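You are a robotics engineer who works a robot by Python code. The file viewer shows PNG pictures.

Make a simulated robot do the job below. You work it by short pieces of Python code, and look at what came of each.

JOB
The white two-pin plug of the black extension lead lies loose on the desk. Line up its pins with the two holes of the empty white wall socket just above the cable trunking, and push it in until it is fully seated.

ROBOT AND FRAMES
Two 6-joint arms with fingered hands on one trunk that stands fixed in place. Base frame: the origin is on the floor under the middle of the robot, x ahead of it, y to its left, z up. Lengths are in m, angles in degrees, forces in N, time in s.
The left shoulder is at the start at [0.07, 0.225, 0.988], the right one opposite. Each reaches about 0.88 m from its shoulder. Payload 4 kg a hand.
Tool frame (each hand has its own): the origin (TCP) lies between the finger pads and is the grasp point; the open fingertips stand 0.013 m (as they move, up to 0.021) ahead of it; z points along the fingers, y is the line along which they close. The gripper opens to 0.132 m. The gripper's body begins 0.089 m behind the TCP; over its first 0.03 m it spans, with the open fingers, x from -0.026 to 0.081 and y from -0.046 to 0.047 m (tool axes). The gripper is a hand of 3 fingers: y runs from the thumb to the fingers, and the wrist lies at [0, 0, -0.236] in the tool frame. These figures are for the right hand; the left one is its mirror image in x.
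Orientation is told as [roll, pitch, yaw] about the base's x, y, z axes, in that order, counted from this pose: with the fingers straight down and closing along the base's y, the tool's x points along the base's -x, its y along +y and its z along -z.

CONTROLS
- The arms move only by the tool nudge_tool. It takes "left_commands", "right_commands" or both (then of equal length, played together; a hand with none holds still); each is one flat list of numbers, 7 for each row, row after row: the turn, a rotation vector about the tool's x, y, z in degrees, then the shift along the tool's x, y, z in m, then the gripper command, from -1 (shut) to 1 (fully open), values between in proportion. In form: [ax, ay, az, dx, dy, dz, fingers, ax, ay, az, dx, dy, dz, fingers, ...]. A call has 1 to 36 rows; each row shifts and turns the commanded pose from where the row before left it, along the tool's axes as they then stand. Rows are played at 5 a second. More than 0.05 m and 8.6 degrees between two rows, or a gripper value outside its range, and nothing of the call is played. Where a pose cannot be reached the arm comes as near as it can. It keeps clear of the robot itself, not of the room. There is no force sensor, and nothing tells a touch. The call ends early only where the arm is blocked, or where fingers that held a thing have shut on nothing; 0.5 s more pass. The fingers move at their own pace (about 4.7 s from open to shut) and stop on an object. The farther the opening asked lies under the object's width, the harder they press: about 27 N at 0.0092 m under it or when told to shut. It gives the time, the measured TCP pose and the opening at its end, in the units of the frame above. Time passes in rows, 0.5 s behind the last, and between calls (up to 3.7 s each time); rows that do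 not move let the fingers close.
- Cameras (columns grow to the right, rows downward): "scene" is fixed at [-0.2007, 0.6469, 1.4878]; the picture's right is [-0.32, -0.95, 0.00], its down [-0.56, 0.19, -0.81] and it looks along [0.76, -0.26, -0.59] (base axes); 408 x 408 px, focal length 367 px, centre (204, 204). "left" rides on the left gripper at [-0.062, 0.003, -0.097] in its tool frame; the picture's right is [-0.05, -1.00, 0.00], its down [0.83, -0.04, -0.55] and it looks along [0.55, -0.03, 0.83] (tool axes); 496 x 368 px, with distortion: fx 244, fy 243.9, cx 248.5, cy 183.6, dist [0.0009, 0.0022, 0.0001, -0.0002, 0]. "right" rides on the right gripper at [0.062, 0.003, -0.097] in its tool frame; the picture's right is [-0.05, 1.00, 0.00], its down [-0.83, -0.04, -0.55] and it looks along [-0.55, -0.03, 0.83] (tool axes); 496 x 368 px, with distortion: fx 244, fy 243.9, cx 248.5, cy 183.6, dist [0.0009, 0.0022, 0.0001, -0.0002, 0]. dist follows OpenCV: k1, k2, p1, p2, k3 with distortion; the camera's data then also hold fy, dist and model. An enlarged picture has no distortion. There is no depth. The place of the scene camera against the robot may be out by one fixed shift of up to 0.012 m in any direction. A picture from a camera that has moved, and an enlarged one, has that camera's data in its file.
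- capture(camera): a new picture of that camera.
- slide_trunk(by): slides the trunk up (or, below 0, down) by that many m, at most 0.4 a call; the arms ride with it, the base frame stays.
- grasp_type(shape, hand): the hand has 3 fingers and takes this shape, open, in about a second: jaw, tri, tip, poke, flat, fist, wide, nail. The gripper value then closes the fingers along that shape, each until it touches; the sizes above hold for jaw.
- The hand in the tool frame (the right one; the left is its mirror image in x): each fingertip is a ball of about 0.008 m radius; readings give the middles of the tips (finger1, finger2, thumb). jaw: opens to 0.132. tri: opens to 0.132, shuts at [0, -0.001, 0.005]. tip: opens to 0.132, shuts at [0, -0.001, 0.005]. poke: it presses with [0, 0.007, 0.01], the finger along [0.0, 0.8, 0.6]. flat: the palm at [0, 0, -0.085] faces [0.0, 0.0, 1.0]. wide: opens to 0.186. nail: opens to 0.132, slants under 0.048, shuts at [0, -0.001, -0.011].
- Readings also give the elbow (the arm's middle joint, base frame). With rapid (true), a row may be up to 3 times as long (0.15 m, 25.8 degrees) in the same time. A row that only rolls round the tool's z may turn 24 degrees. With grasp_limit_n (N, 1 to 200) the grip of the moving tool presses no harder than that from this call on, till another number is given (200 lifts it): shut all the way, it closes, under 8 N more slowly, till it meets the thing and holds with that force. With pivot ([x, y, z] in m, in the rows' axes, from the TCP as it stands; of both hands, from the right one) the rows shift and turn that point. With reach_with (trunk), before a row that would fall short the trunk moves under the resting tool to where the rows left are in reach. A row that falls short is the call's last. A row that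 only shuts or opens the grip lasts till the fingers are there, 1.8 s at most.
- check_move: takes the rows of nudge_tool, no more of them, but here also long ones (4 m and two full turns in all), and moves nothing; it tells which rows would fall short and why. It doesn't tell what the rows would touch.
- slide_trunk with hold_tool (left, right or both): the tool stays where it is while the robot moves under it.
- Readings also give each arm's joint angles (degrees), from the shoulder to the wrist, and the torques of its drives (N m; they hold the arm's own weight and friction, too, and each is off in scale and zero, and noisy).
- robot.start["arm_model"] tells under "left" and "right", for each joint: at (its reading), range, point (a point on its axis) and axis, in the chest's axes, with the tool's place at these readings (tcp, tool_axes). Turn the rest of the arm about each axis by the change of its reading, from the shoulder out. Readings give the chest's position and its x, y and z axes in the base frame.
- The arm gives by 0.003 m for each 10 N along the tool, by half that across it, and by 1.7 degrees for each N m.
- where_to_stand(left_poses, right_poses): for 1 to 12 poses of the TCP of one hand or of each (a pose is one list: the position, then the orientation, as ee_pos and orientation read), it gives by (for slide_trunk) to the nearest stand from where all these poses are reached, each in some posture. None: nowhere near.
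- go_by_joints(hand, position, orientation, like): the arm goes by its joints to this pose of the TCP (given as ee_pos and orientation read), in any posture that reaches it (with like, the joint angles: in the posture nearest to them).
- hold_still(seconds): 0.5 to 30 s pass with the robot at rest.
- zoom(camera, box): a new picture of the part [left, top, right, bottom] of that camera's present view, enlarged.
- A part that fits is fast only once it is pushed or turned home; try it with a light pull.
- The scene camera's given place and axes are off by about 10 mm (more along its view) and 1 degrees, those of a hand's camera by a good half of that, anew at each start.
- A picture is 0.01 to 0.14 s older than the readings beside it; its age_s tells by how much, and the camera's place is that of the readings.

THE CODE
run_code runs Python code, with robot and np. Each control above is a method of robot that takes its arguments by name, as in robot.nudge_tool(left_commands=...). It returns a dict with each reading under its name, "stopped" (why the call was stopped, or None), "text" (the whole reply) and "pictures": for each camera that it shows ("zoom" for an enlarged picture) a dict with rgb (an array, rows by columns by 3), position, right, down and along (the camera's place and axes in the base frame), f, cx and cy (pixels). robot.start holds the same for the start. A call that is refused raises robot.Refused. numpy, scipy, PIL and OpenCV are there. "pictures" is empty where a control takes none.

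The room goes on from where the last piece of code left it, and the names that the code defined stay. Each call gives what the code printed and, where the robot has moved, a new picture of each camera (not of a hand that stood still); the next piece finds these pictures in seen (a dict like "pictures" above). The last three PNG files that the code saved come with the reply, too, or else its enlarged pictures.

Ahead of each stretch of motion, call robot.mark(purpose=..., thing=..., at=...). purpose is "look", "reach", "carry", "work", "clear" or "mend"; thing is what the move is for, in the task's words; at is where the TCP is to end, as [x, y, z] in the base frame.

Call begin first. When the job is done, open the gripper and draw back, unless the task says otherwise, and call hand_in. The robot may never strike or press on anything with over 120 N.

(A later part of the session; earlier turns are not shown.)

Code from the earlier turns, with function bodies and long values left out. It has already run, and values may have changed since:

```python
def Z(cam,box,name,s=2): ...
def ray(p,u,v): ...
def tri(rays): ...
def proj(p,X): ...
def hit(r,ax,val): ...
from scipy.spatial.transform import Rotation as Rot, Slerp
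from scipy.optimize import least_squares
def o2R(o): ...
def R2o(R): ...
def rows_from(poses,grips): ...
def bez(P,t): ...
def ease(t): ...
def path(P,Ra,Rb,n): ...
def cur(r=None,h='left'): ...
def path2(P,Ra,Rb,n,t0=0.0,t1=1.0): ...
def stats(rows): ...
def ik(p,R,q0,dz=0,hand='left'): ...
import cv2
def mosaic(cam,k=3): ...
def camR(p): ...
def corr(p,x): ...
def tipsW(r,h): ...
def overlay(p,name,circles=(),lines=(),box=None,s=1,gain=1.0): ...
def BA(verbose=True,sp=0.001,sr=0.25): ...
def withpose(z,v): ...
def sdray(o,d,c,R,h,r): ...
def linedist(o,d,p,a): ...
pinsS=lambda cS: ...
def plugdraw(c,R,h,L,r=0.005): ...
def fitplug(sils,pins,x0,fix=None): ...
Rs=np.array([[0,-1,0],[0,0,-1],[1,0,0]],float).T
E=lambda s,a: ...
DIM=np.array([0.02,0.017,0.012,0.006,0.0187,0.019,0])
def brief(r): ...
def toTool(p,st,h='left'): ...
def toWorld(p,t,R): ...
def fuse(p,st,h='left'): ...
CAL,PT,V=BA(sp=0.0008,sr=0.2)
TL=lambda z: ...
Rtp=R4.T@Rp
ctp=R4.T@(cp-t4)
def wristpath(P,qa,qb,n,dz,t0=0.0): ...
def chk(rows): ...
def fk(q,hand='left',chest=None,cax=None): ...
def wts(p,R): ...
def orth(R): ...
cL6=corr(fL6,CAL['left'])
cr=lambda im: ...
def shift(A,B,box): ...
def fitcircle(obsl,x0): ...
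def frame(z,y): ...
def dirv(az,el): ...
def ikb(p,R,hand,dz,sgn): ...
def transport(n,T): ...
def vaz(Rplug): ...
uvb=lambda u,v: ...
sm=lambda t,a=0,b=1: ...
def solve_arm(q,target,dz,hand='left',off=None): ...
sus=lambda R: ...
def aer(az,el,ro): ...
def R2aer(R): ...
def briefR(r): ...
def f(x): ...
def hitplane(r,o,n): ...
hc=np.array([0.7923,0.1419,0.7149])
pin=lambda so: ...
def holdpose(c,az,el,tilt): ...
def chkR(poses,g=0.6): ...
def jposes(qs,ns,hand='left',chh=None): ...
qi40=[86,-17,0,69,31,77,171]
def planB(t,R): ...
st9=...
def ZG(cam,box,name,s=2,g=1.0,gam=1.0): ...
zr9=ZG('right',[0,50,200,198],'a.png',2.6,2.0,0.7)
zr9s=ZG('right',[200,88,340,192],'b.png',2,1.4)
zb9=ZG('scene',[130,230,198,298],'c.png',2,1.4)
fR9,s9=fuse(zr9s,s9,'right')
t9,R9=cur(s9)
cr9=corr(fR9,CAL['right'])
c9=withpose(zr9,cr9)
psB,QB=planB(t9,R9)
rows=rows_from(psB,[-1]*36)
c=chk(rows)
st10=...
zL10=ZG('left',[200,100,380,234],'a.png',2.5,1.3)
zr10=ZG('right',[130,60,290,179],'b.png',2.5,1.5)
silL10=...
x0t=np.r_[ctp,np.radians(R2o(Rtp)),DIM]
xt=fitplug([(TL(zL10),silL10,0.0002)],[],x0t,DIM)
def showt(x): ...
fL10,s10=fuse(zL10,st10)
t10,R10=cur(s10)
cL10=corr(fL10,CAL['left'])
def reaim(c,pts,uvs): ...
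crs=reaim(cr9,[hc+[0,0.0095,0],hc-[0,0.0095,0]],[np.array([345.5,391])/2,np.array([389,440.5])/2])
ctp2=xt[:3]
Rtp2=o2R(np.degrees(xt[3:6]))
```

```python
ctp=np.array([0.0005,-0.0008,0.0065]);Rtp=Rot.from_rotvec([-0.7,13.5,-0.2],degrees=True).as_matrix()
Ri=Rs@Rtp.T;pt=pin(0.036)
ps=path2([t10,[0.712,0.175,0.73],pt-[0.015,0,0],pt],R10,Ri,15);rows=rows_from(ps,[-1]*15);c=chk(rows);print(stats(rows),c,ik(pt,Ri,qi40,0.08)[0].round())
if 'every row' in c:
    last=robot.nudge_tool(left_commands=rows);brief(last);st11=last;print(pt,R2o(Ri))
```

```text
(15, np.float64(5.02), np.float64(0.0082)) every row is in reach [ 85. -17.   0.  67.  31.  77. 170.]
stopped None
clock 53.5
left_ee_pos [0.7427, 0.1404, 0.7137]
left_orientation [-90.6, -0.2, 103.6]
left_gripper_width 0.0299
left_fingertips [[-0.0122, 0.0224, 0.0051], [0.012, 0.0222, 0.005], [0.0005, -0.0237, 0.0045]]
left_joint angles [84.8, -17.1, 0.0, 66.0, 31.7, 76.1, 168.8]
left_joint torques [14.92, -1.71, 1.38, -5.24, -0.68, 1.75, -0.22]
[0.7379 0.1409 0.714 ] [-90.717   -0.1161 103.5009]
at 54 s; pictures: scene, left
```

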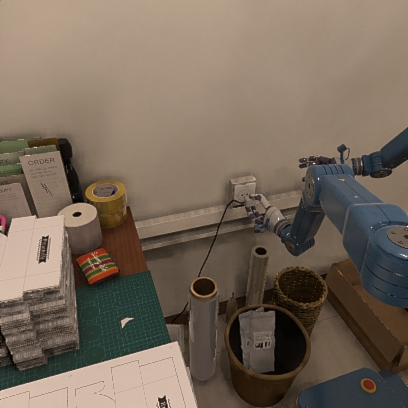

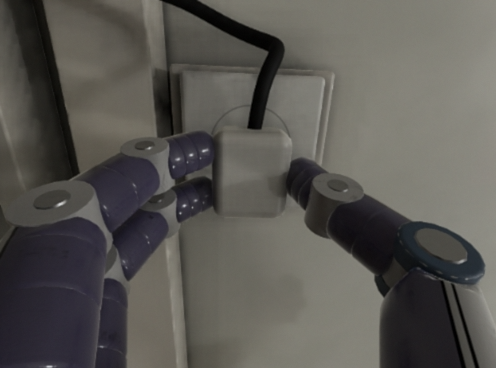

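```python
zL11=ZG('left',[170,100,336,224],'a.png',2.5,1.3);zr11=ZG('right',[190,112,280,179],'b.png',2.5,1.5);zS11=ZG('scene',[218,170,272,224],'c.png',2.5,1.5)
```

```text
at 54 s; pictures: a.png, b.png, c.png
```

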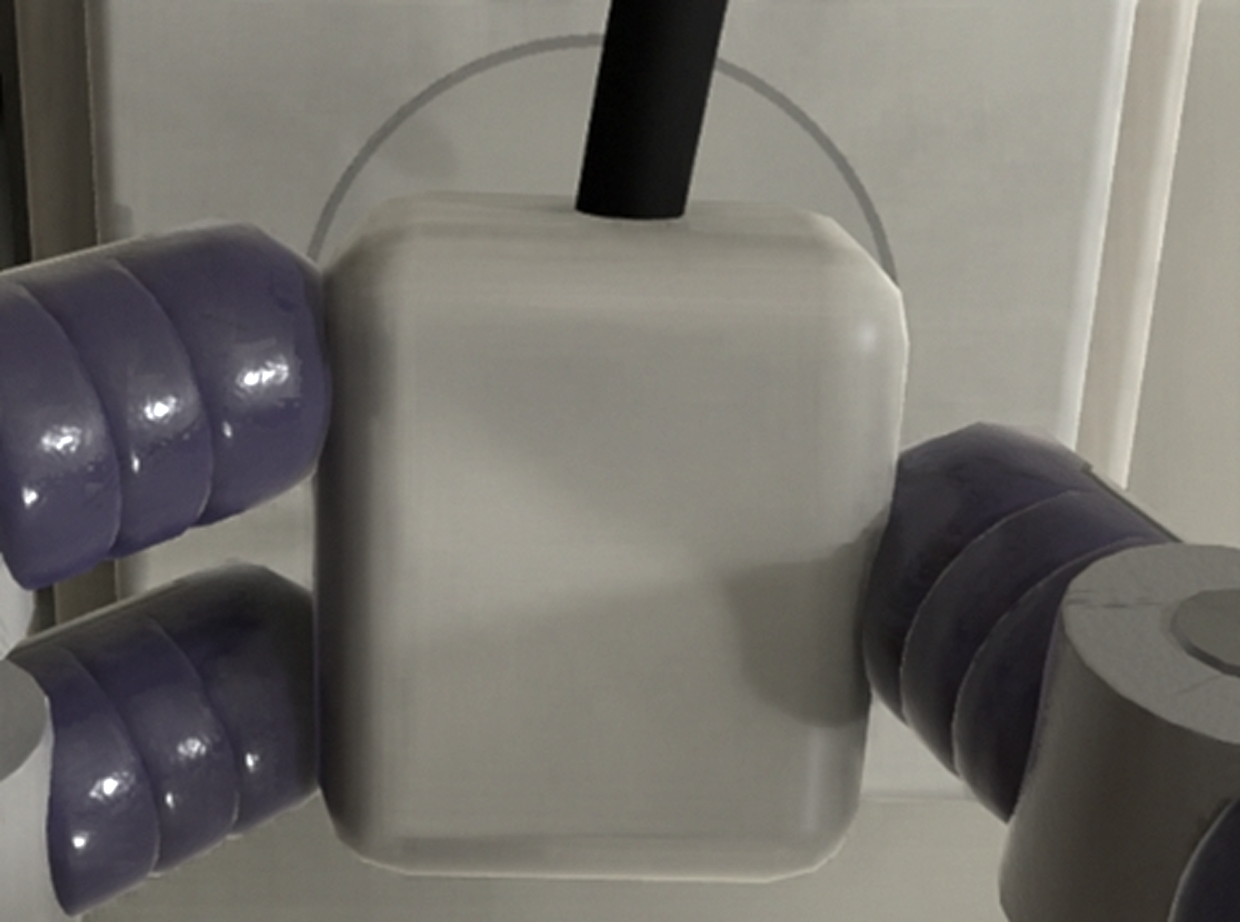

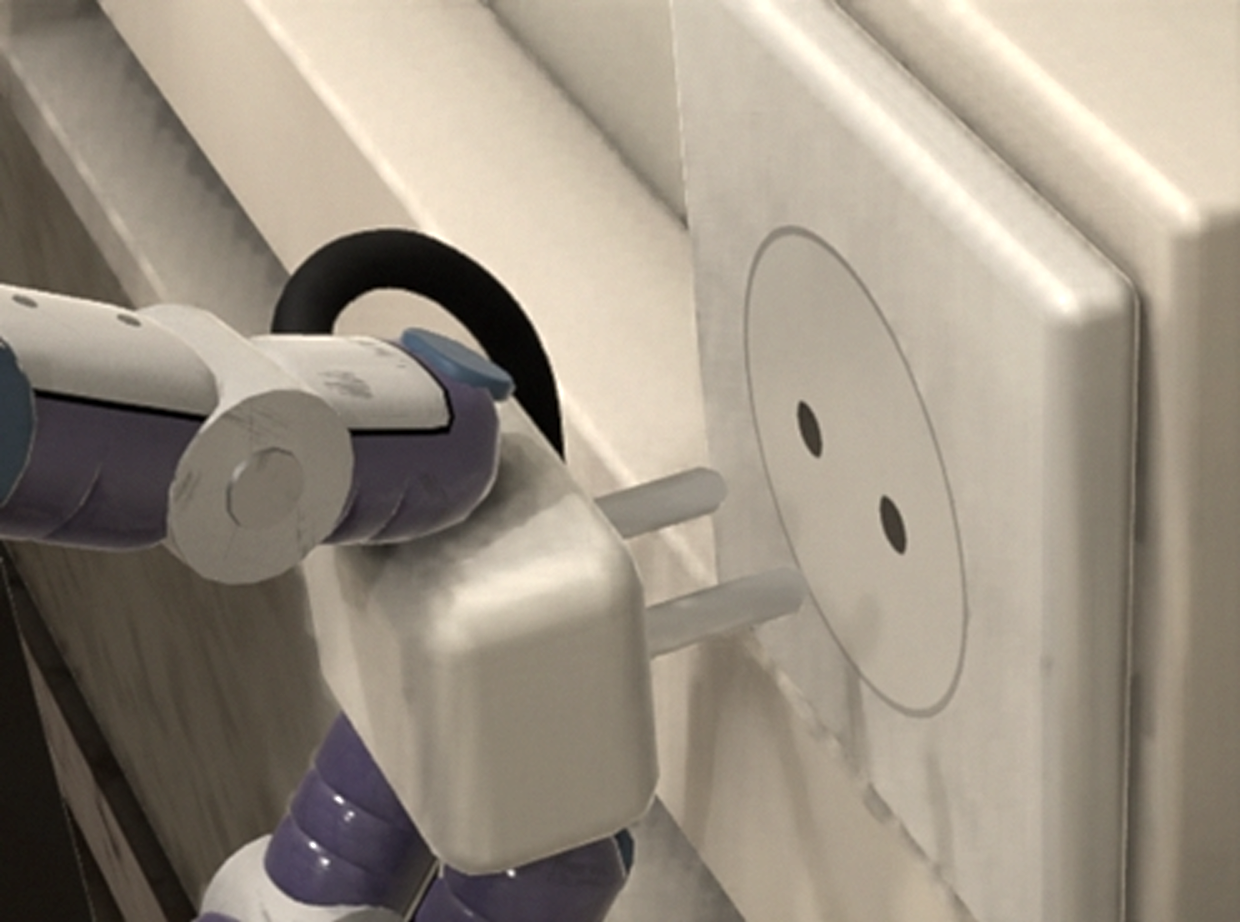

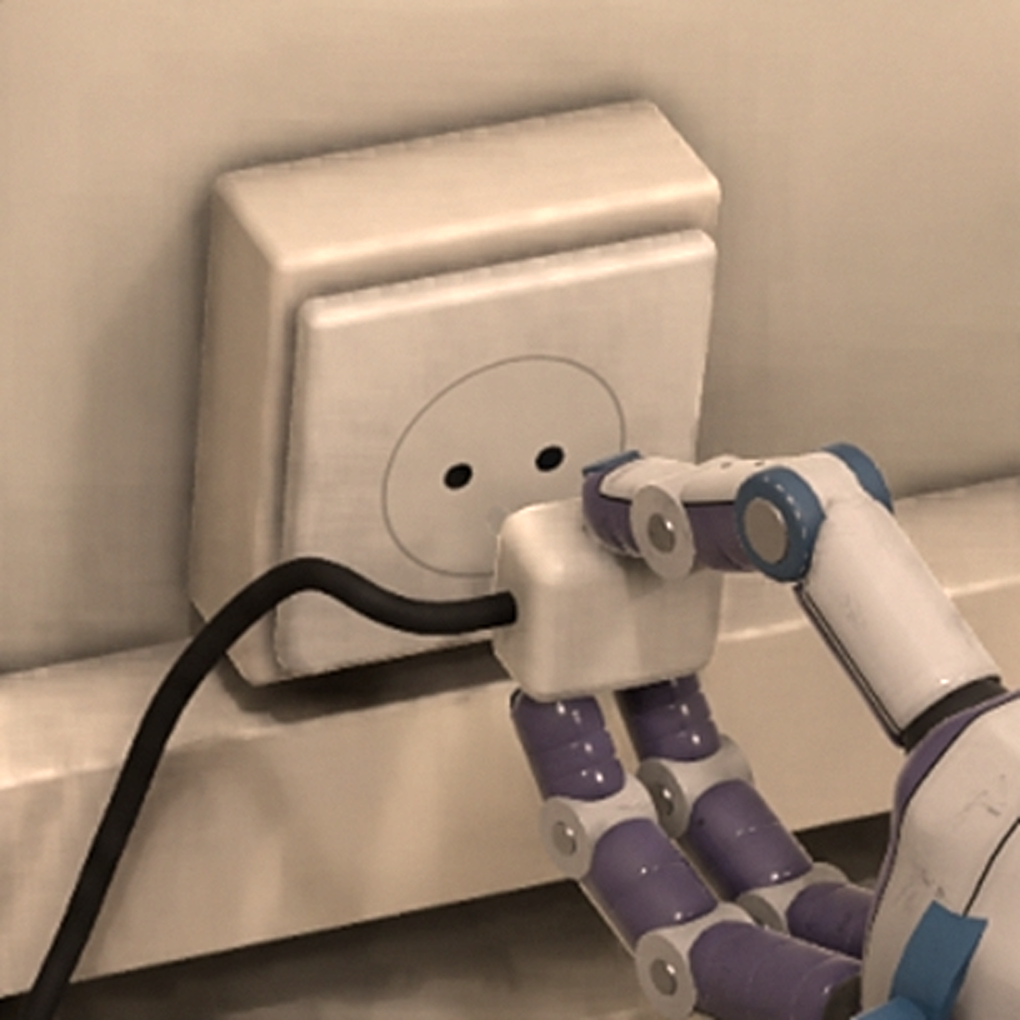

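```python
H=[hc+[0,0.0095,0],hc-[0,0.0095,0]]
cr11=reaim(withpose(zr11,crs),H,[np.array([810,429])/2.5,np.array([893,525])/2.5])
cS11=reaim(withpose(zS11,V['S']),H,[np.array([457.5,476])/2.5,np.array([550,458])/2.5])
silR=np.array([(545,440),(597,503),(628,550),(643,590),(650,680),(659,778),(651,808),(630,827),(560,850),(490,873),(462,873),(440,858),(392,783),(344,711),(324,680)])/2.5
silS=np.array([(498,535),(507,517),(525,507),(575,498),(494,645),(505,665),(525,692),(545,700),(620,688),(690,675),(709,660),(717,640),(721,590)])/2.5
pinsR=[(cr11,-1,np.array([702,490])/2.5,True),(cr11,-1,np.array([640,510.7])/2.5,False),(cr11,1,np.array([783,591.5])/2.5,True),(cr11,1,np.array([660,629.5])/2.5,False)]
xs0=np.r_[hc-[0.043,0,0],np.radians(R2o(Rs)),DIM]
x11=fitplug([(cr11,silR,0.0002),(cS11,silS,0.0003)],pinsR,xs0,DIM)
def rel(x):
    R=o2R(np.degrees(x[3:6]));print('rot',Rot.from_matrix(R@Rs.T).as_rotvec(degrees=True),'centre',(x[:3]-hc)*1000,'tips-holes',[((x[:3]+R@[-s*.0095,0,0.0307])-h)*1000 for s,h in zip((1,-1),H)])
rel(x11)
# left camera: circle on the socket against the plug
silL11=np.array([(425,191),(560,195),(760,203),(805,211),(835,220),(870,256),(900,290),(908,340),(900,450),(872,700),(858,812),(845,842),(820,870),(770,881),(600,878),(430,875),(385,869),(345,842),(324,800),(314,560),(325,258),(360,218),(385,200)])/2.5
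xt=fitplug([(TL(zL11),silL11,0.0002)],[],x0t,DIM);showt(xt)
fL11,s11=fuse(zL11,st11);t11,R11=cur(s11);cL11=corr(fL11,CAL['left'])
pts=np.array([hit(ray(cL11,u/2.5,v/2.5),0,hc[0]) for u,v in [(314,255),(335,198),(390,126),(470,68),(560,42),(730,65),(800,120),(860,200),(890,270)]])
s=least_squares(lambda x:np.hypot(pts[:,1]-x[0],pts[:,2]-x[1])-x[2],[0.14,0.715,0.025]);print('circle',(s.x[:2]-hc[1:])*1000,s.x[2],s.fun.round(4))
print('plug by hand pose',(t11+R11@xt[:3]-hc)*1000,Rot.from_matrix(R11@o2R(np.degrees(xt[3:6]))@Rs.T).as_rotvec(degrees=True),t11)
ls=plugdraw(x11[:3],o2R(np.degrees(x11[3:6])),DIM[:3],DIM[4],DIM[3])+[(h,h-[0.03,0,0]) for h in H]
overlay(cr11,'a.png',lines=ls,s=2.5,gain=1.4);overlay(cS11,'b.png',lines=ls,s=2.5,gain=1.4);
```

```text
[ 0.21    0.0866 -0.3071] [ 0.0008 -0.0288 -0.0435] [-0.2 -0.   0.2  0. ]
[ 0.1638 -0.0719  0.3677] [ 0.0071 -0.0136  0.0356] [ 1.  -0.4 -1.   0.4]
c [0.7505 0.1391 0.714 ] o [-89.2073   0.0104  90.1684] dims [39.9514 33.9643 23.9514] r,L,sp,off [ 6.0146 18.6961 19.0017  0.003 ] cost 14.550463277899055 44
rot [-0.0116  0.7927  0.1683] centre [-41.7942  -2.8079  -0.8662] tips-holes [array([-11.1251,  -2.7178,  -1.2927]), array([-11.0693,  -2.7177,  -1.2892])]
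c [-0.     -0.0008  0.0056] o [-179.3167  -13.6591  179.4666] dims [40.0224 33.9732 23.9985] r,L,sp,off [ 5.996 18.7   19.     0.   ] cost 10.013390814554358 33
in tool [-0.0239 -0.8155  5.5953] [-0.6165 13.662  -0.4494]
circle [1.6962 0.063 ] 0.025250987918845915 [-0.0001  0.0001 -0.0001  0.     -0.      0.0003 -0.0002 -0.0002  0.0002]
plug by hand pose [-45.0742  -0.8216  -1.001 ] [-0.162   0.0398 -0.0299] [0.7418 0.1397 0.713 ]
at 54 s; pictures: a.png, b.png
```

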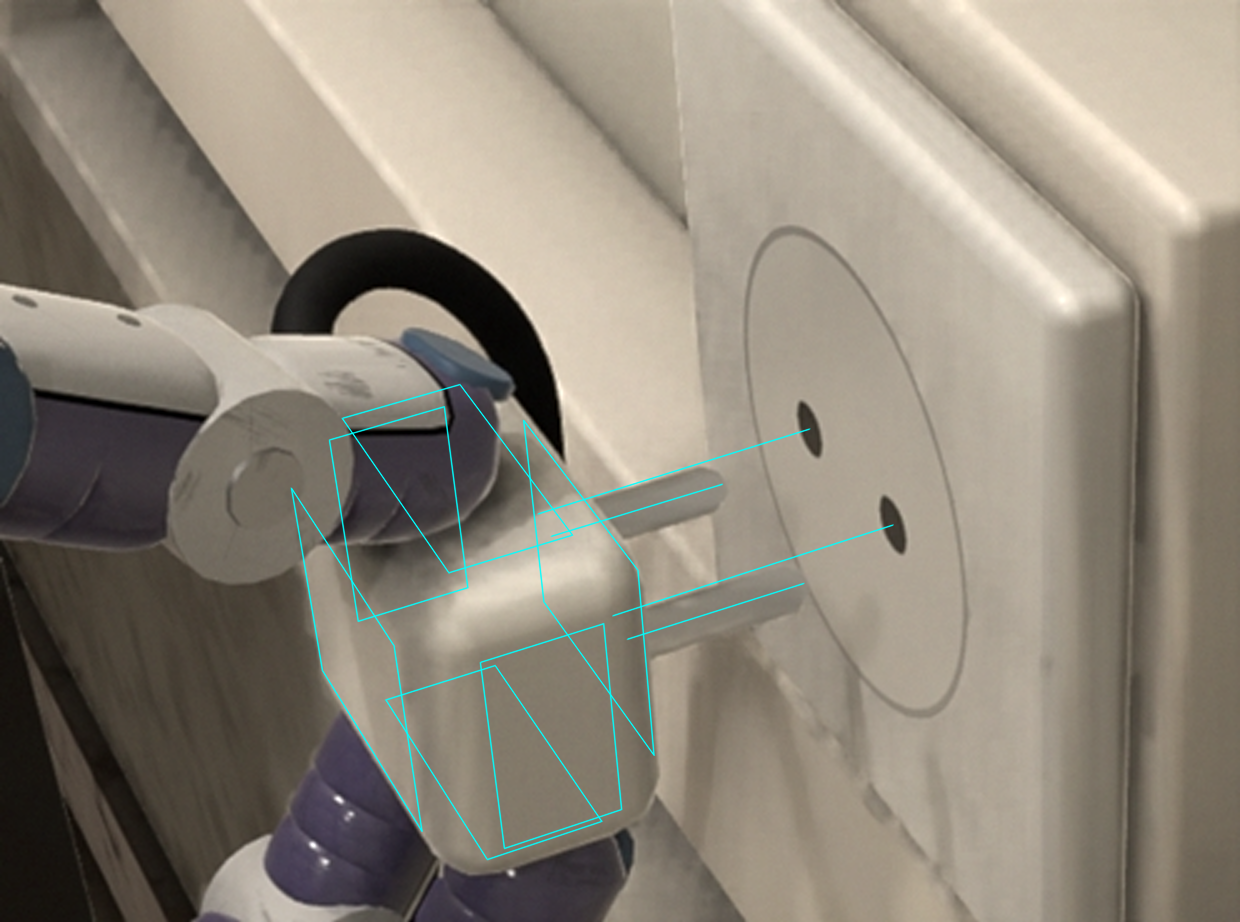

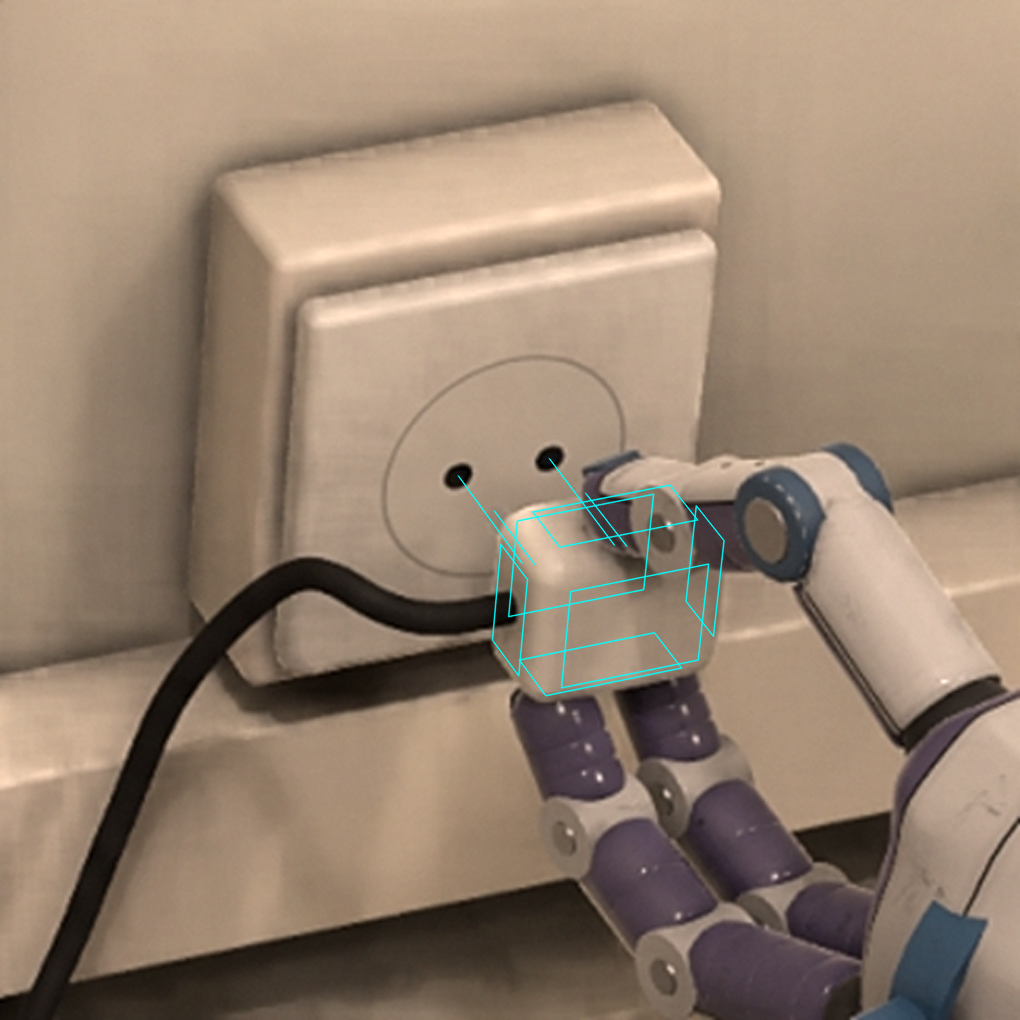

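```python
robot.mark(purpose='work',thing='white two-pin plug into the wall socket',at=[float(v) for v in t11+[0.03,0.0027,0.0011]])
Rn=E('y',-0.4)@R11
ps=[(t11,R11),(t11+[0.003,0.0017,0.0006],Rn),(t11+[0.006,0.0027,0.0009],Rn),(t11+[0.0085,0.0027,0.0009],Rn)]
last=robot.nudge_tool(left_commands=rows_from(ps,[-1]*3));brief(last);st12=last
```

```text
stopped None
clock 54.6
left_ee_pos [0.7496, 0.1425, 0.7143]
left_orientation [-90.9, 0.0, 103.8]
left_gripper_width 0.0299
left_fingertips [[-0.0122, 0.0224, 0.0051], [0.012, 0.0222, 0.005], [0.0005, -0.0237, 0.0045]]
left_joint angles [84.0, -16.5, 0.0, 63.7, 31.2, 75.0, 168.3]
left_joint torques [15.4, -2.39, 1.46, -5.56, -0.7, 1.77, -0.2]
at 55 s; pictures: scene, left
```

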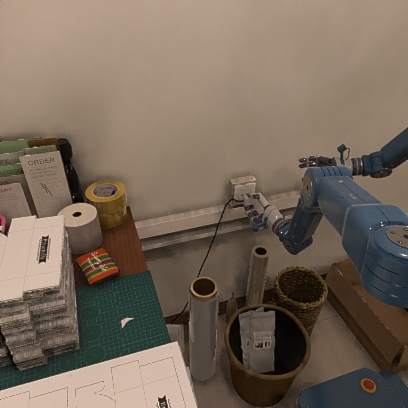

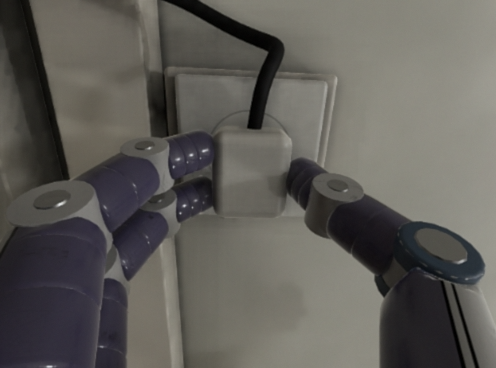

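```python
zr12=ZG('right',[190,112,280,179],'a.png',2.5,1.5);zS12=ZG('scene',[218,170,272,224],'b.png',2.5,1.5);zL12=ZG('left',[170,90,336,214],'c.png',2.5,1.3)
ls=[(h,h-[0.03,0,0]) for h in H]
overlay(withpose(zr12,cr11),'a.png',lines=ls,s=2.5,gain=1.4);
```

```text
at 55 s; pictures: b.png, c.png, a.png
```

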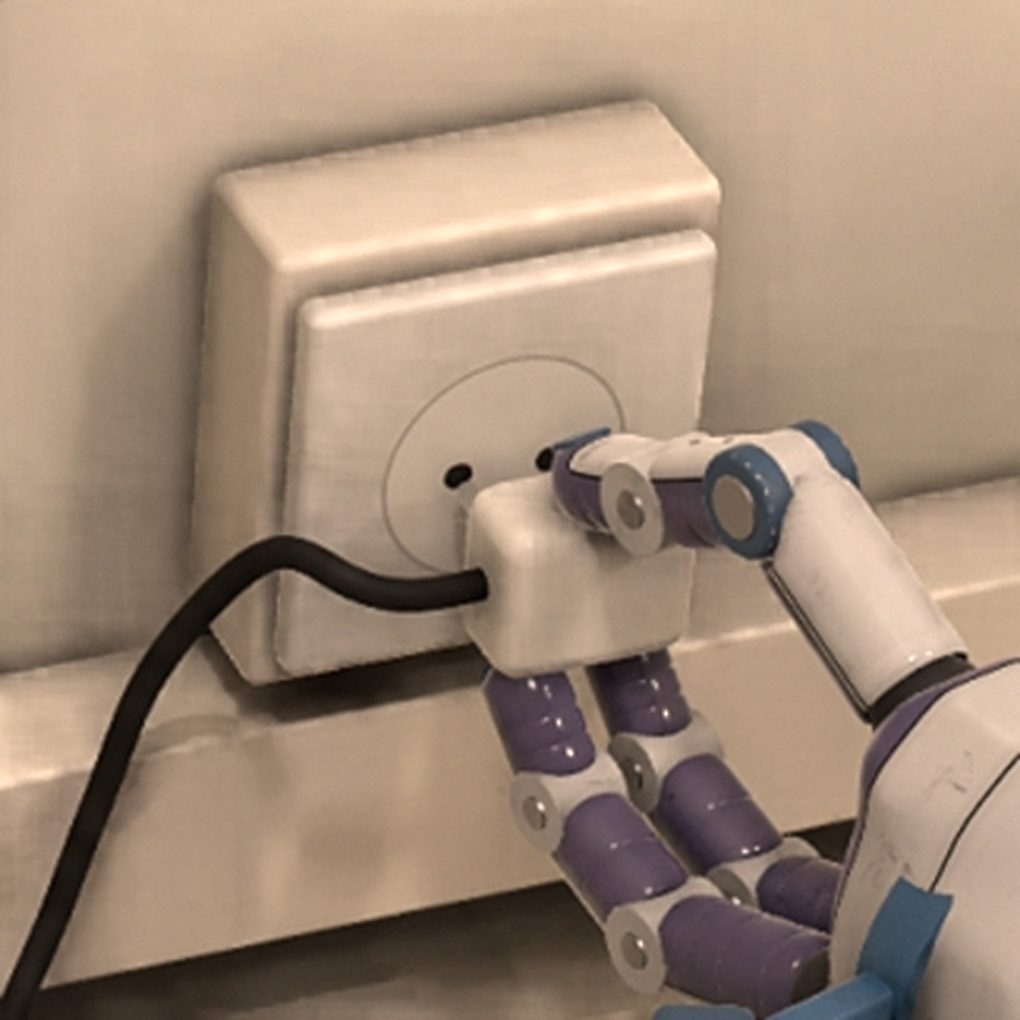

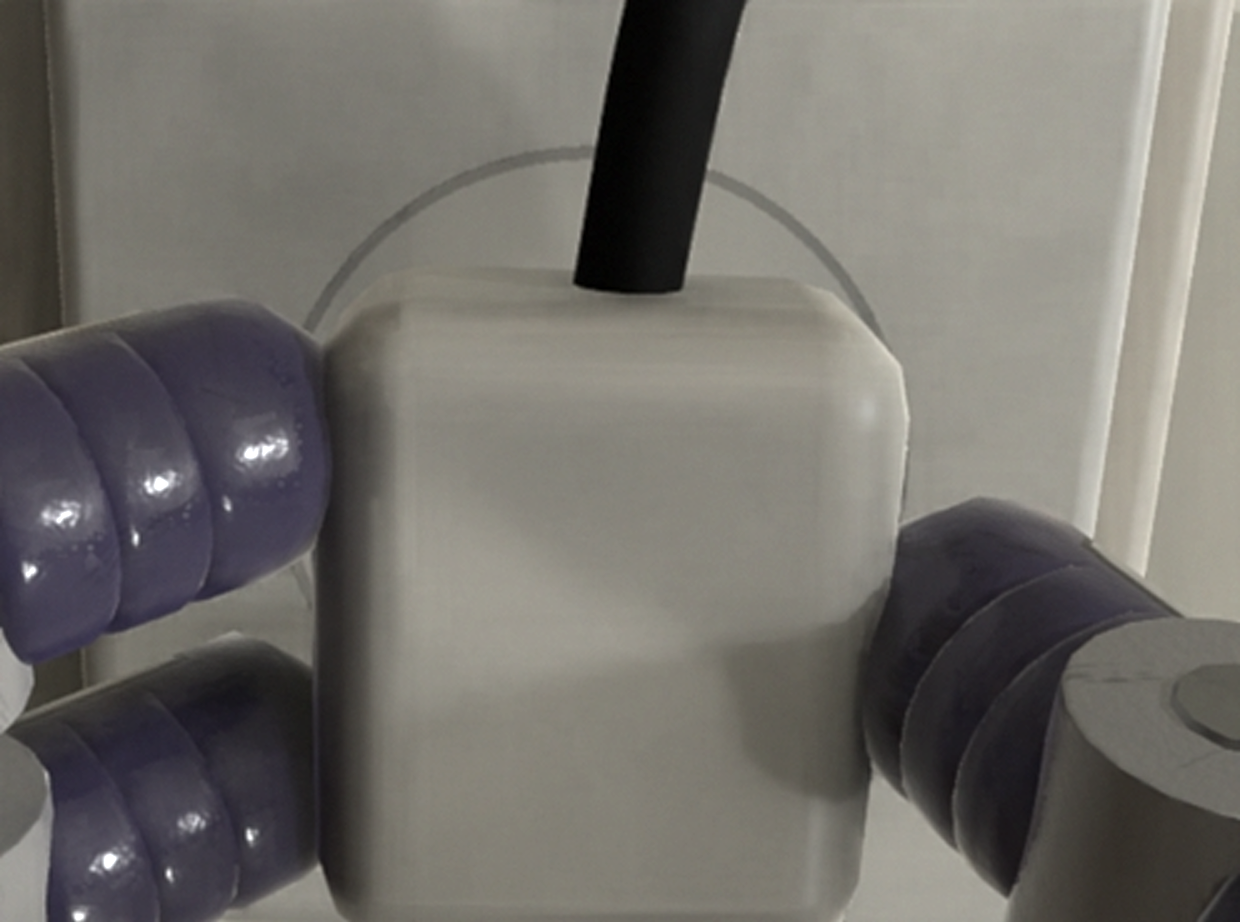

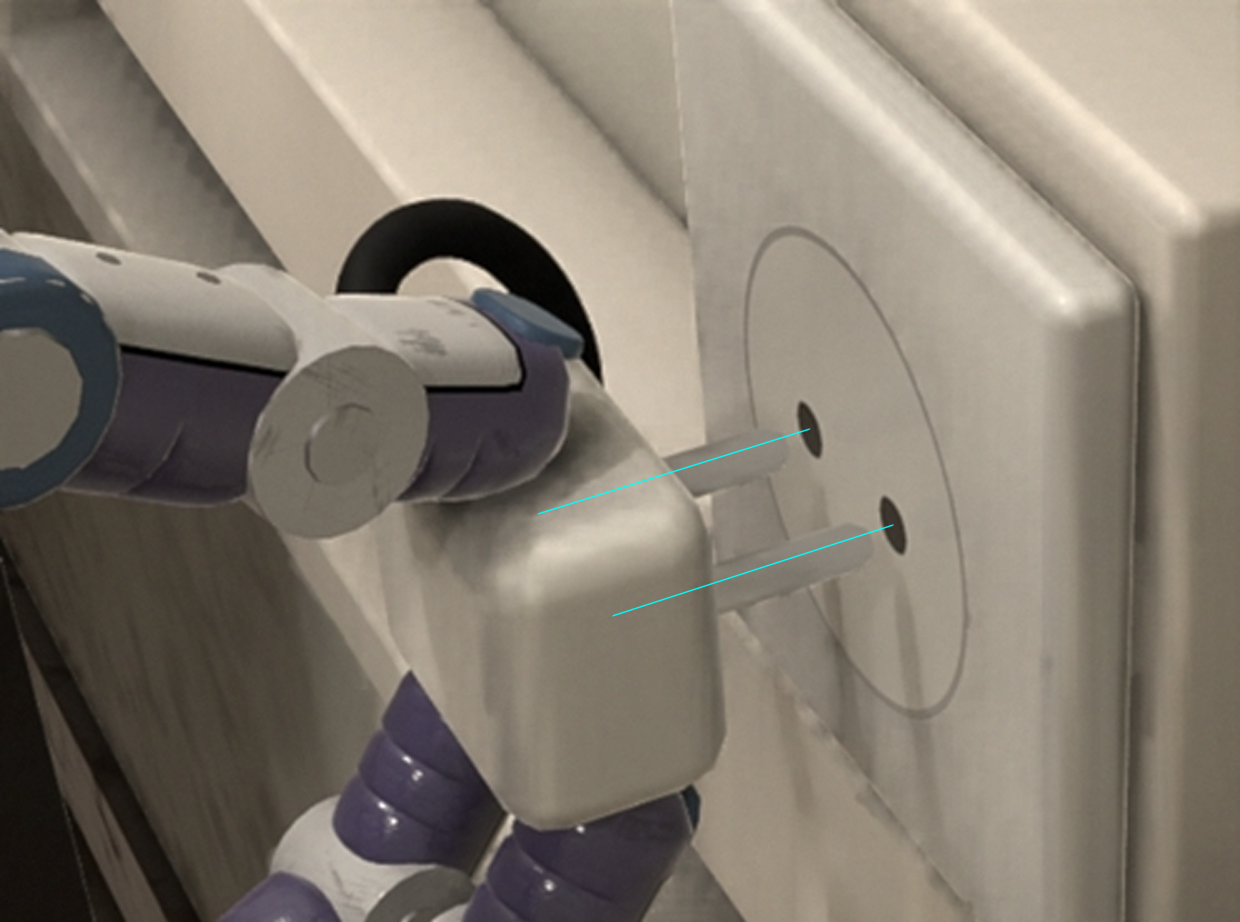

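```python
def match(A,B,box,sr=120):
    x0,y0,x1,y1=box
    def g(I):
        I=cv2.GaussianBlur(cv2.cvtColor(I,cv2.COLOR_RGB2GRAY).astype(np.float32),(0,0),1.0);return I
    a,b=g(A),g(B);r=cv2.matchTemplate(b,a[y0:y1,x0:x1],cv2.TM_CCOEFF_NORMED);_,mx,_,(u,v)=cv2.minMaxLoc(r)
    du=0.5*(r[v,u-1]-r[v,u+1])/(r[v,u-1]-2*r[v,u]+r[v,u+1]);dv=0.5*(r[v-1,u]-r[v+1,u])/(r[v-1,u]-2*r[v,u]+r[v+1,u])
    return np.array([u+du-x0,v+dv-y0]),round(mx,3)
def disp(zr,zs):
    dr,m1=match(zr11['rgb'],zr['rgb'],(125,270,258,362));ds,m2=match(zS11['rgb'],zs['rgb'],(190,230,285,300))
    Pr=x11[:3]+[-0.005,-0.018,-0.014];Ps=x11[:3]+[-0.005,0.008,-0.017]
    s=least_squares(lambda d:np.r_[(proj(cr11,Pr+d)-proj(cr11,Pr)-dr),(proj(cS11,Ps+d)-proj(cS11,Ps)-ds)],np.zeros(3),x_scale=0.001)
    print(dr,m1,ds,m2,'moved',s.x*1000,s.fun.round(1),'tips now',s.x*1000+[-11.1,-2.7,-1.2]);return s.x
disp(zr12,zS12)
fL12,s12=fuse(zL12,st12);t12,R12=cur(s12);cL12=corr(fL12,CAL['left'])
pts=np.array([hit(ray(cL12,u/2.5,v/2.5),0,hc[0]) for u,v in [(312,325),(345,272),(400,219),(470,177),(560,154),(720,178),(780,214),(835,266),(872,322)]])
s=least_squares(lambda x:np.hypot(pts[:,1]-x[0],pts[:,2]-x[1])-0.02525,[0.14,0.715]);print('plug-circle',((t12+R12@xt[:3])[1:]-s.x)*1000)
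```

```text
[ 27.3062 -17.1862] 0.944 [-11.3067  -9.144 ] 0.894 moved [8.0225 2.2964 0.2943] [-0.1  0.1 -0.1 -0.2] tips now [-3.0775 -0.4036 -0.9057]
plug-circle [-0.0312 -0.7323]
at 55 s; pictures: none, as the robot has not moved
```

```python
def wrow(d,g=-1,R=None): return [0,0,0,*map(float,(R12 if R is None else R).T@np.array(d)),g]
rows=wrow([0.0012,0.0003,0.0009])+wrow([0.0018,0,0.0001])+sum([wrow([0.003,0,0]) for i in range(8)],[])
last=robot.nudge_tool(left_commands=rows);brief(last);st13=last
zr13=ZG('right',[190,112,280,179],'a.png',2.5,1.5);zS13=ZG('scene',[218,170,272,224],'b.png',2.5,1.5);zL13=ZG('left',[170,90,336,214],'c.png',2.5,1.3)
disp(zr13,zS13)
```

```text
stopped None
clock 57.1
left_ee_pos [0.7682, 0.1426, 0.7146]
left_orientation [-90.7, -0.2, 103.7]
left_gripper_width 0.0305
left_fingertips [[-0.0119, 0.0222, 0.0043], [0.0117, 0.0218, 0.0048], [-0.0005, -0.0231, 0.0032]]
left_joint angles [82.0, -15.5, 0.0, 57.2, 30.8, 71.0, 165.6]
left_joint torques [20.45, -0.15, 1.47, -11.35, -2.1, 1.41, -0.25]
[ 98.0929 -38.4879] 0.898 [-27.0099 -32.304 ] 0.769 moved [26.623   1.77    0.0404] [ 0.3 -0.5  0.6  0.9] tips now [15.523  -0.93   -1.1596]
at 57 s; pictures: scene, left, a.png, b.png, c.png
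```

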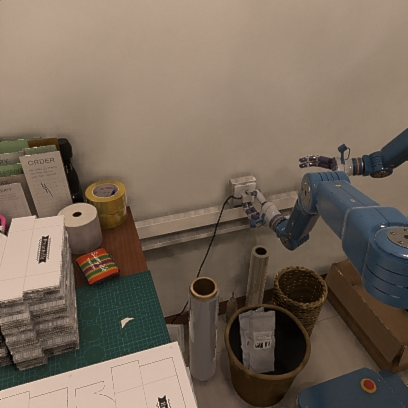

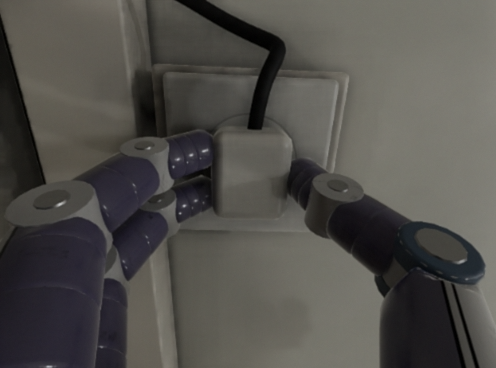

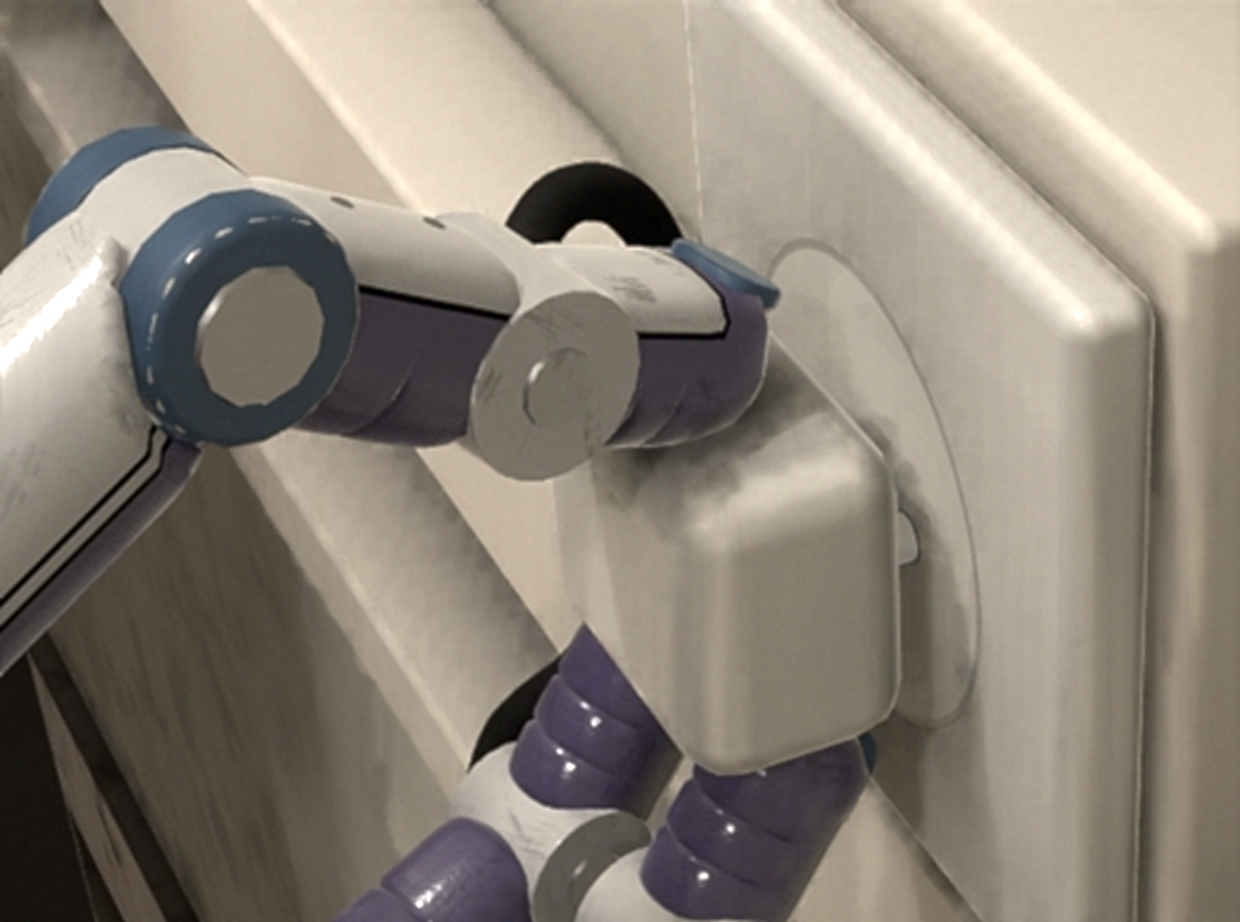

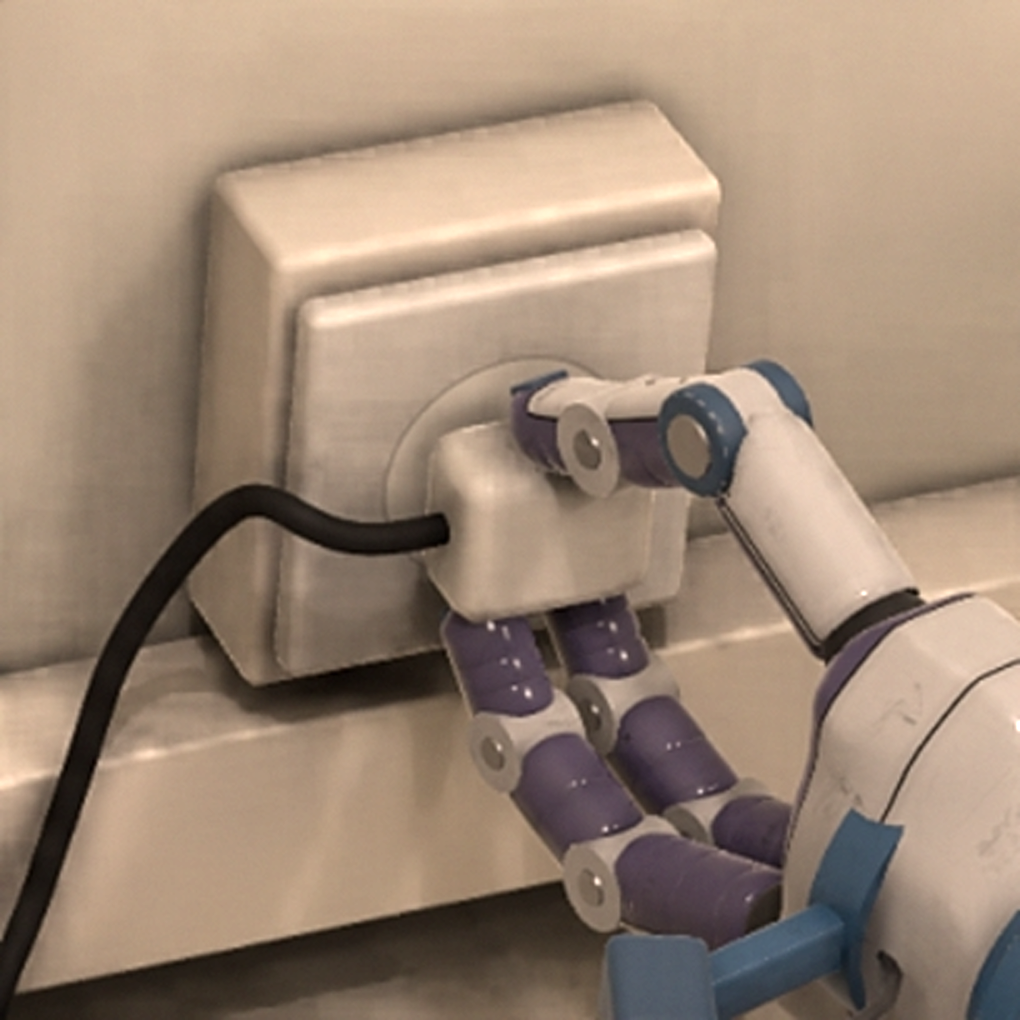

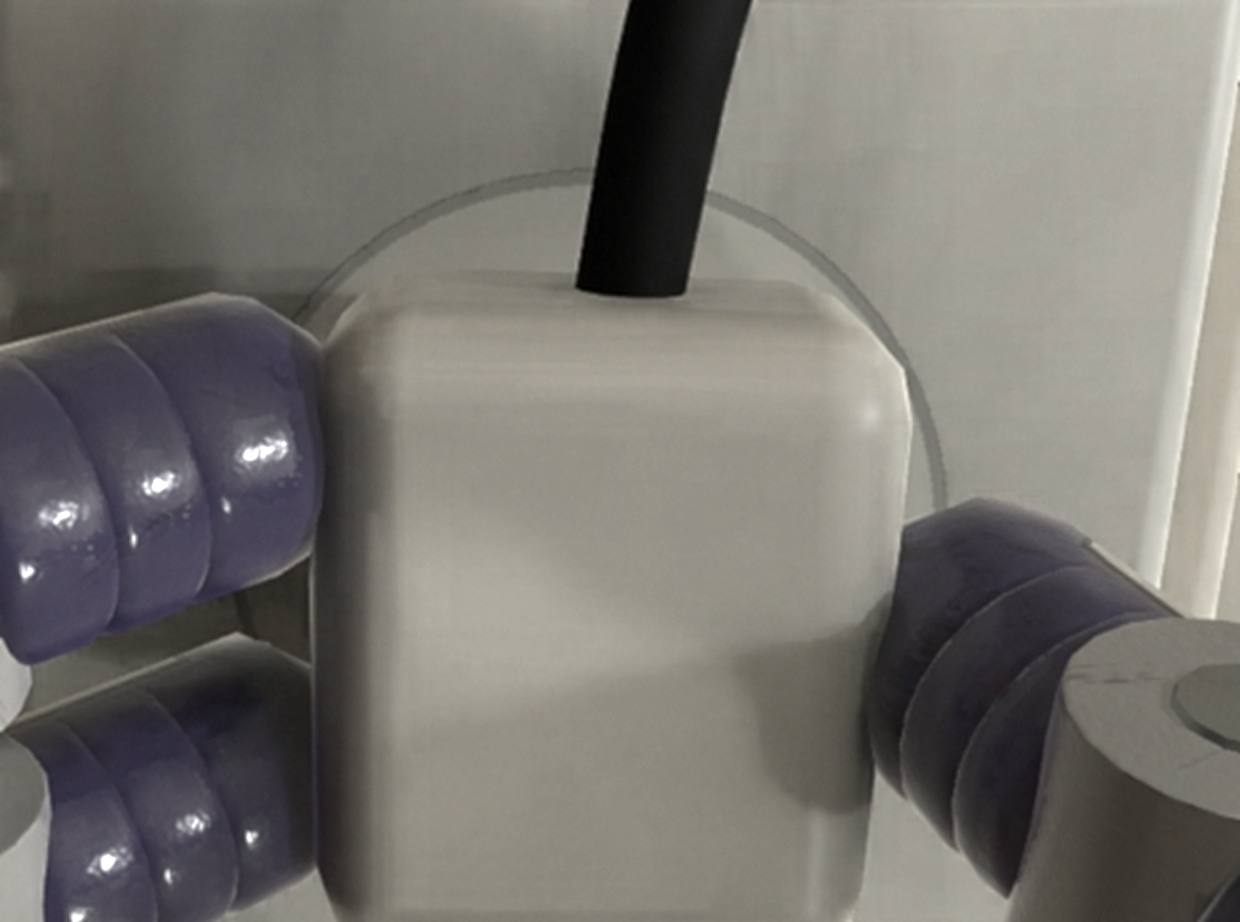

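```python
rows=wrow([0.003,0.0002,0.0002])+wrow([0.003,0.0001,0])+wrow([0.0025,0,0])
last=robot.nudge_tool(left_commands=rows);brief(last);st14=last
zr14=ZG('right',[190,112,280,179],'a.png',2.5,1.5);zS14=ZG('scene',[218,170,272,224],'b.png',2.5,1.5);zL14=ZG('left',[170,90,336,214],'c.png',2.5,1.3)
def depth(zr):
    dr,m1=match(zr13['rgb'],zr['rgb'],(265,185,360,312));dk,m2=match(zr13['rgb'],zr['rgb'],(405,60,470,160))
    k0,_=match(zr11['rgb'],zr13['rgb'],(400,55,465,155))
    Pr=hc+[-0.012,-0.02,0];g=(proj(cr11,Pr+[0.001,0,0])-proj(cr11,Pr))
    print('plug',dr,m1,'socket',dk,m2,'further in than at the first push (mm)',(dr-dk)@g/(g@g),k0)
depth(zr14)
```

```text
stopped stopped in row 3 (left hand): the arm was blocked; the commanded pose is now the measured one
clock 58.9
left_ee_pos [0.7758, 0.1433, 0.7222]
left_orientation [-91.0, 1.2, 104.1]
left_gripper_width 0.0346
left_fingertips [[-0.0123, 0.0288, 0.0044], [0.012, 0.0292, 0.0029], [0.0002, -0.0158, 0.0011]]
left_joint angles [82.6, -15.6, 0.0, 56.7, 31.6, 70.3, 166.2]
left_joint torques [23.65, -3.63, 1.2, -15.14, -3.65, 3.21, -0.09]
plug [12.3653 -4.1696] 0.952 socket [-3.7703 -0.179 ] 0.993 further in than at the first push (mm) 4.160336202004997 [6.1257 5.9585]
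at 59 s; pictures: scene, left, a.png, b.png, c.png
```

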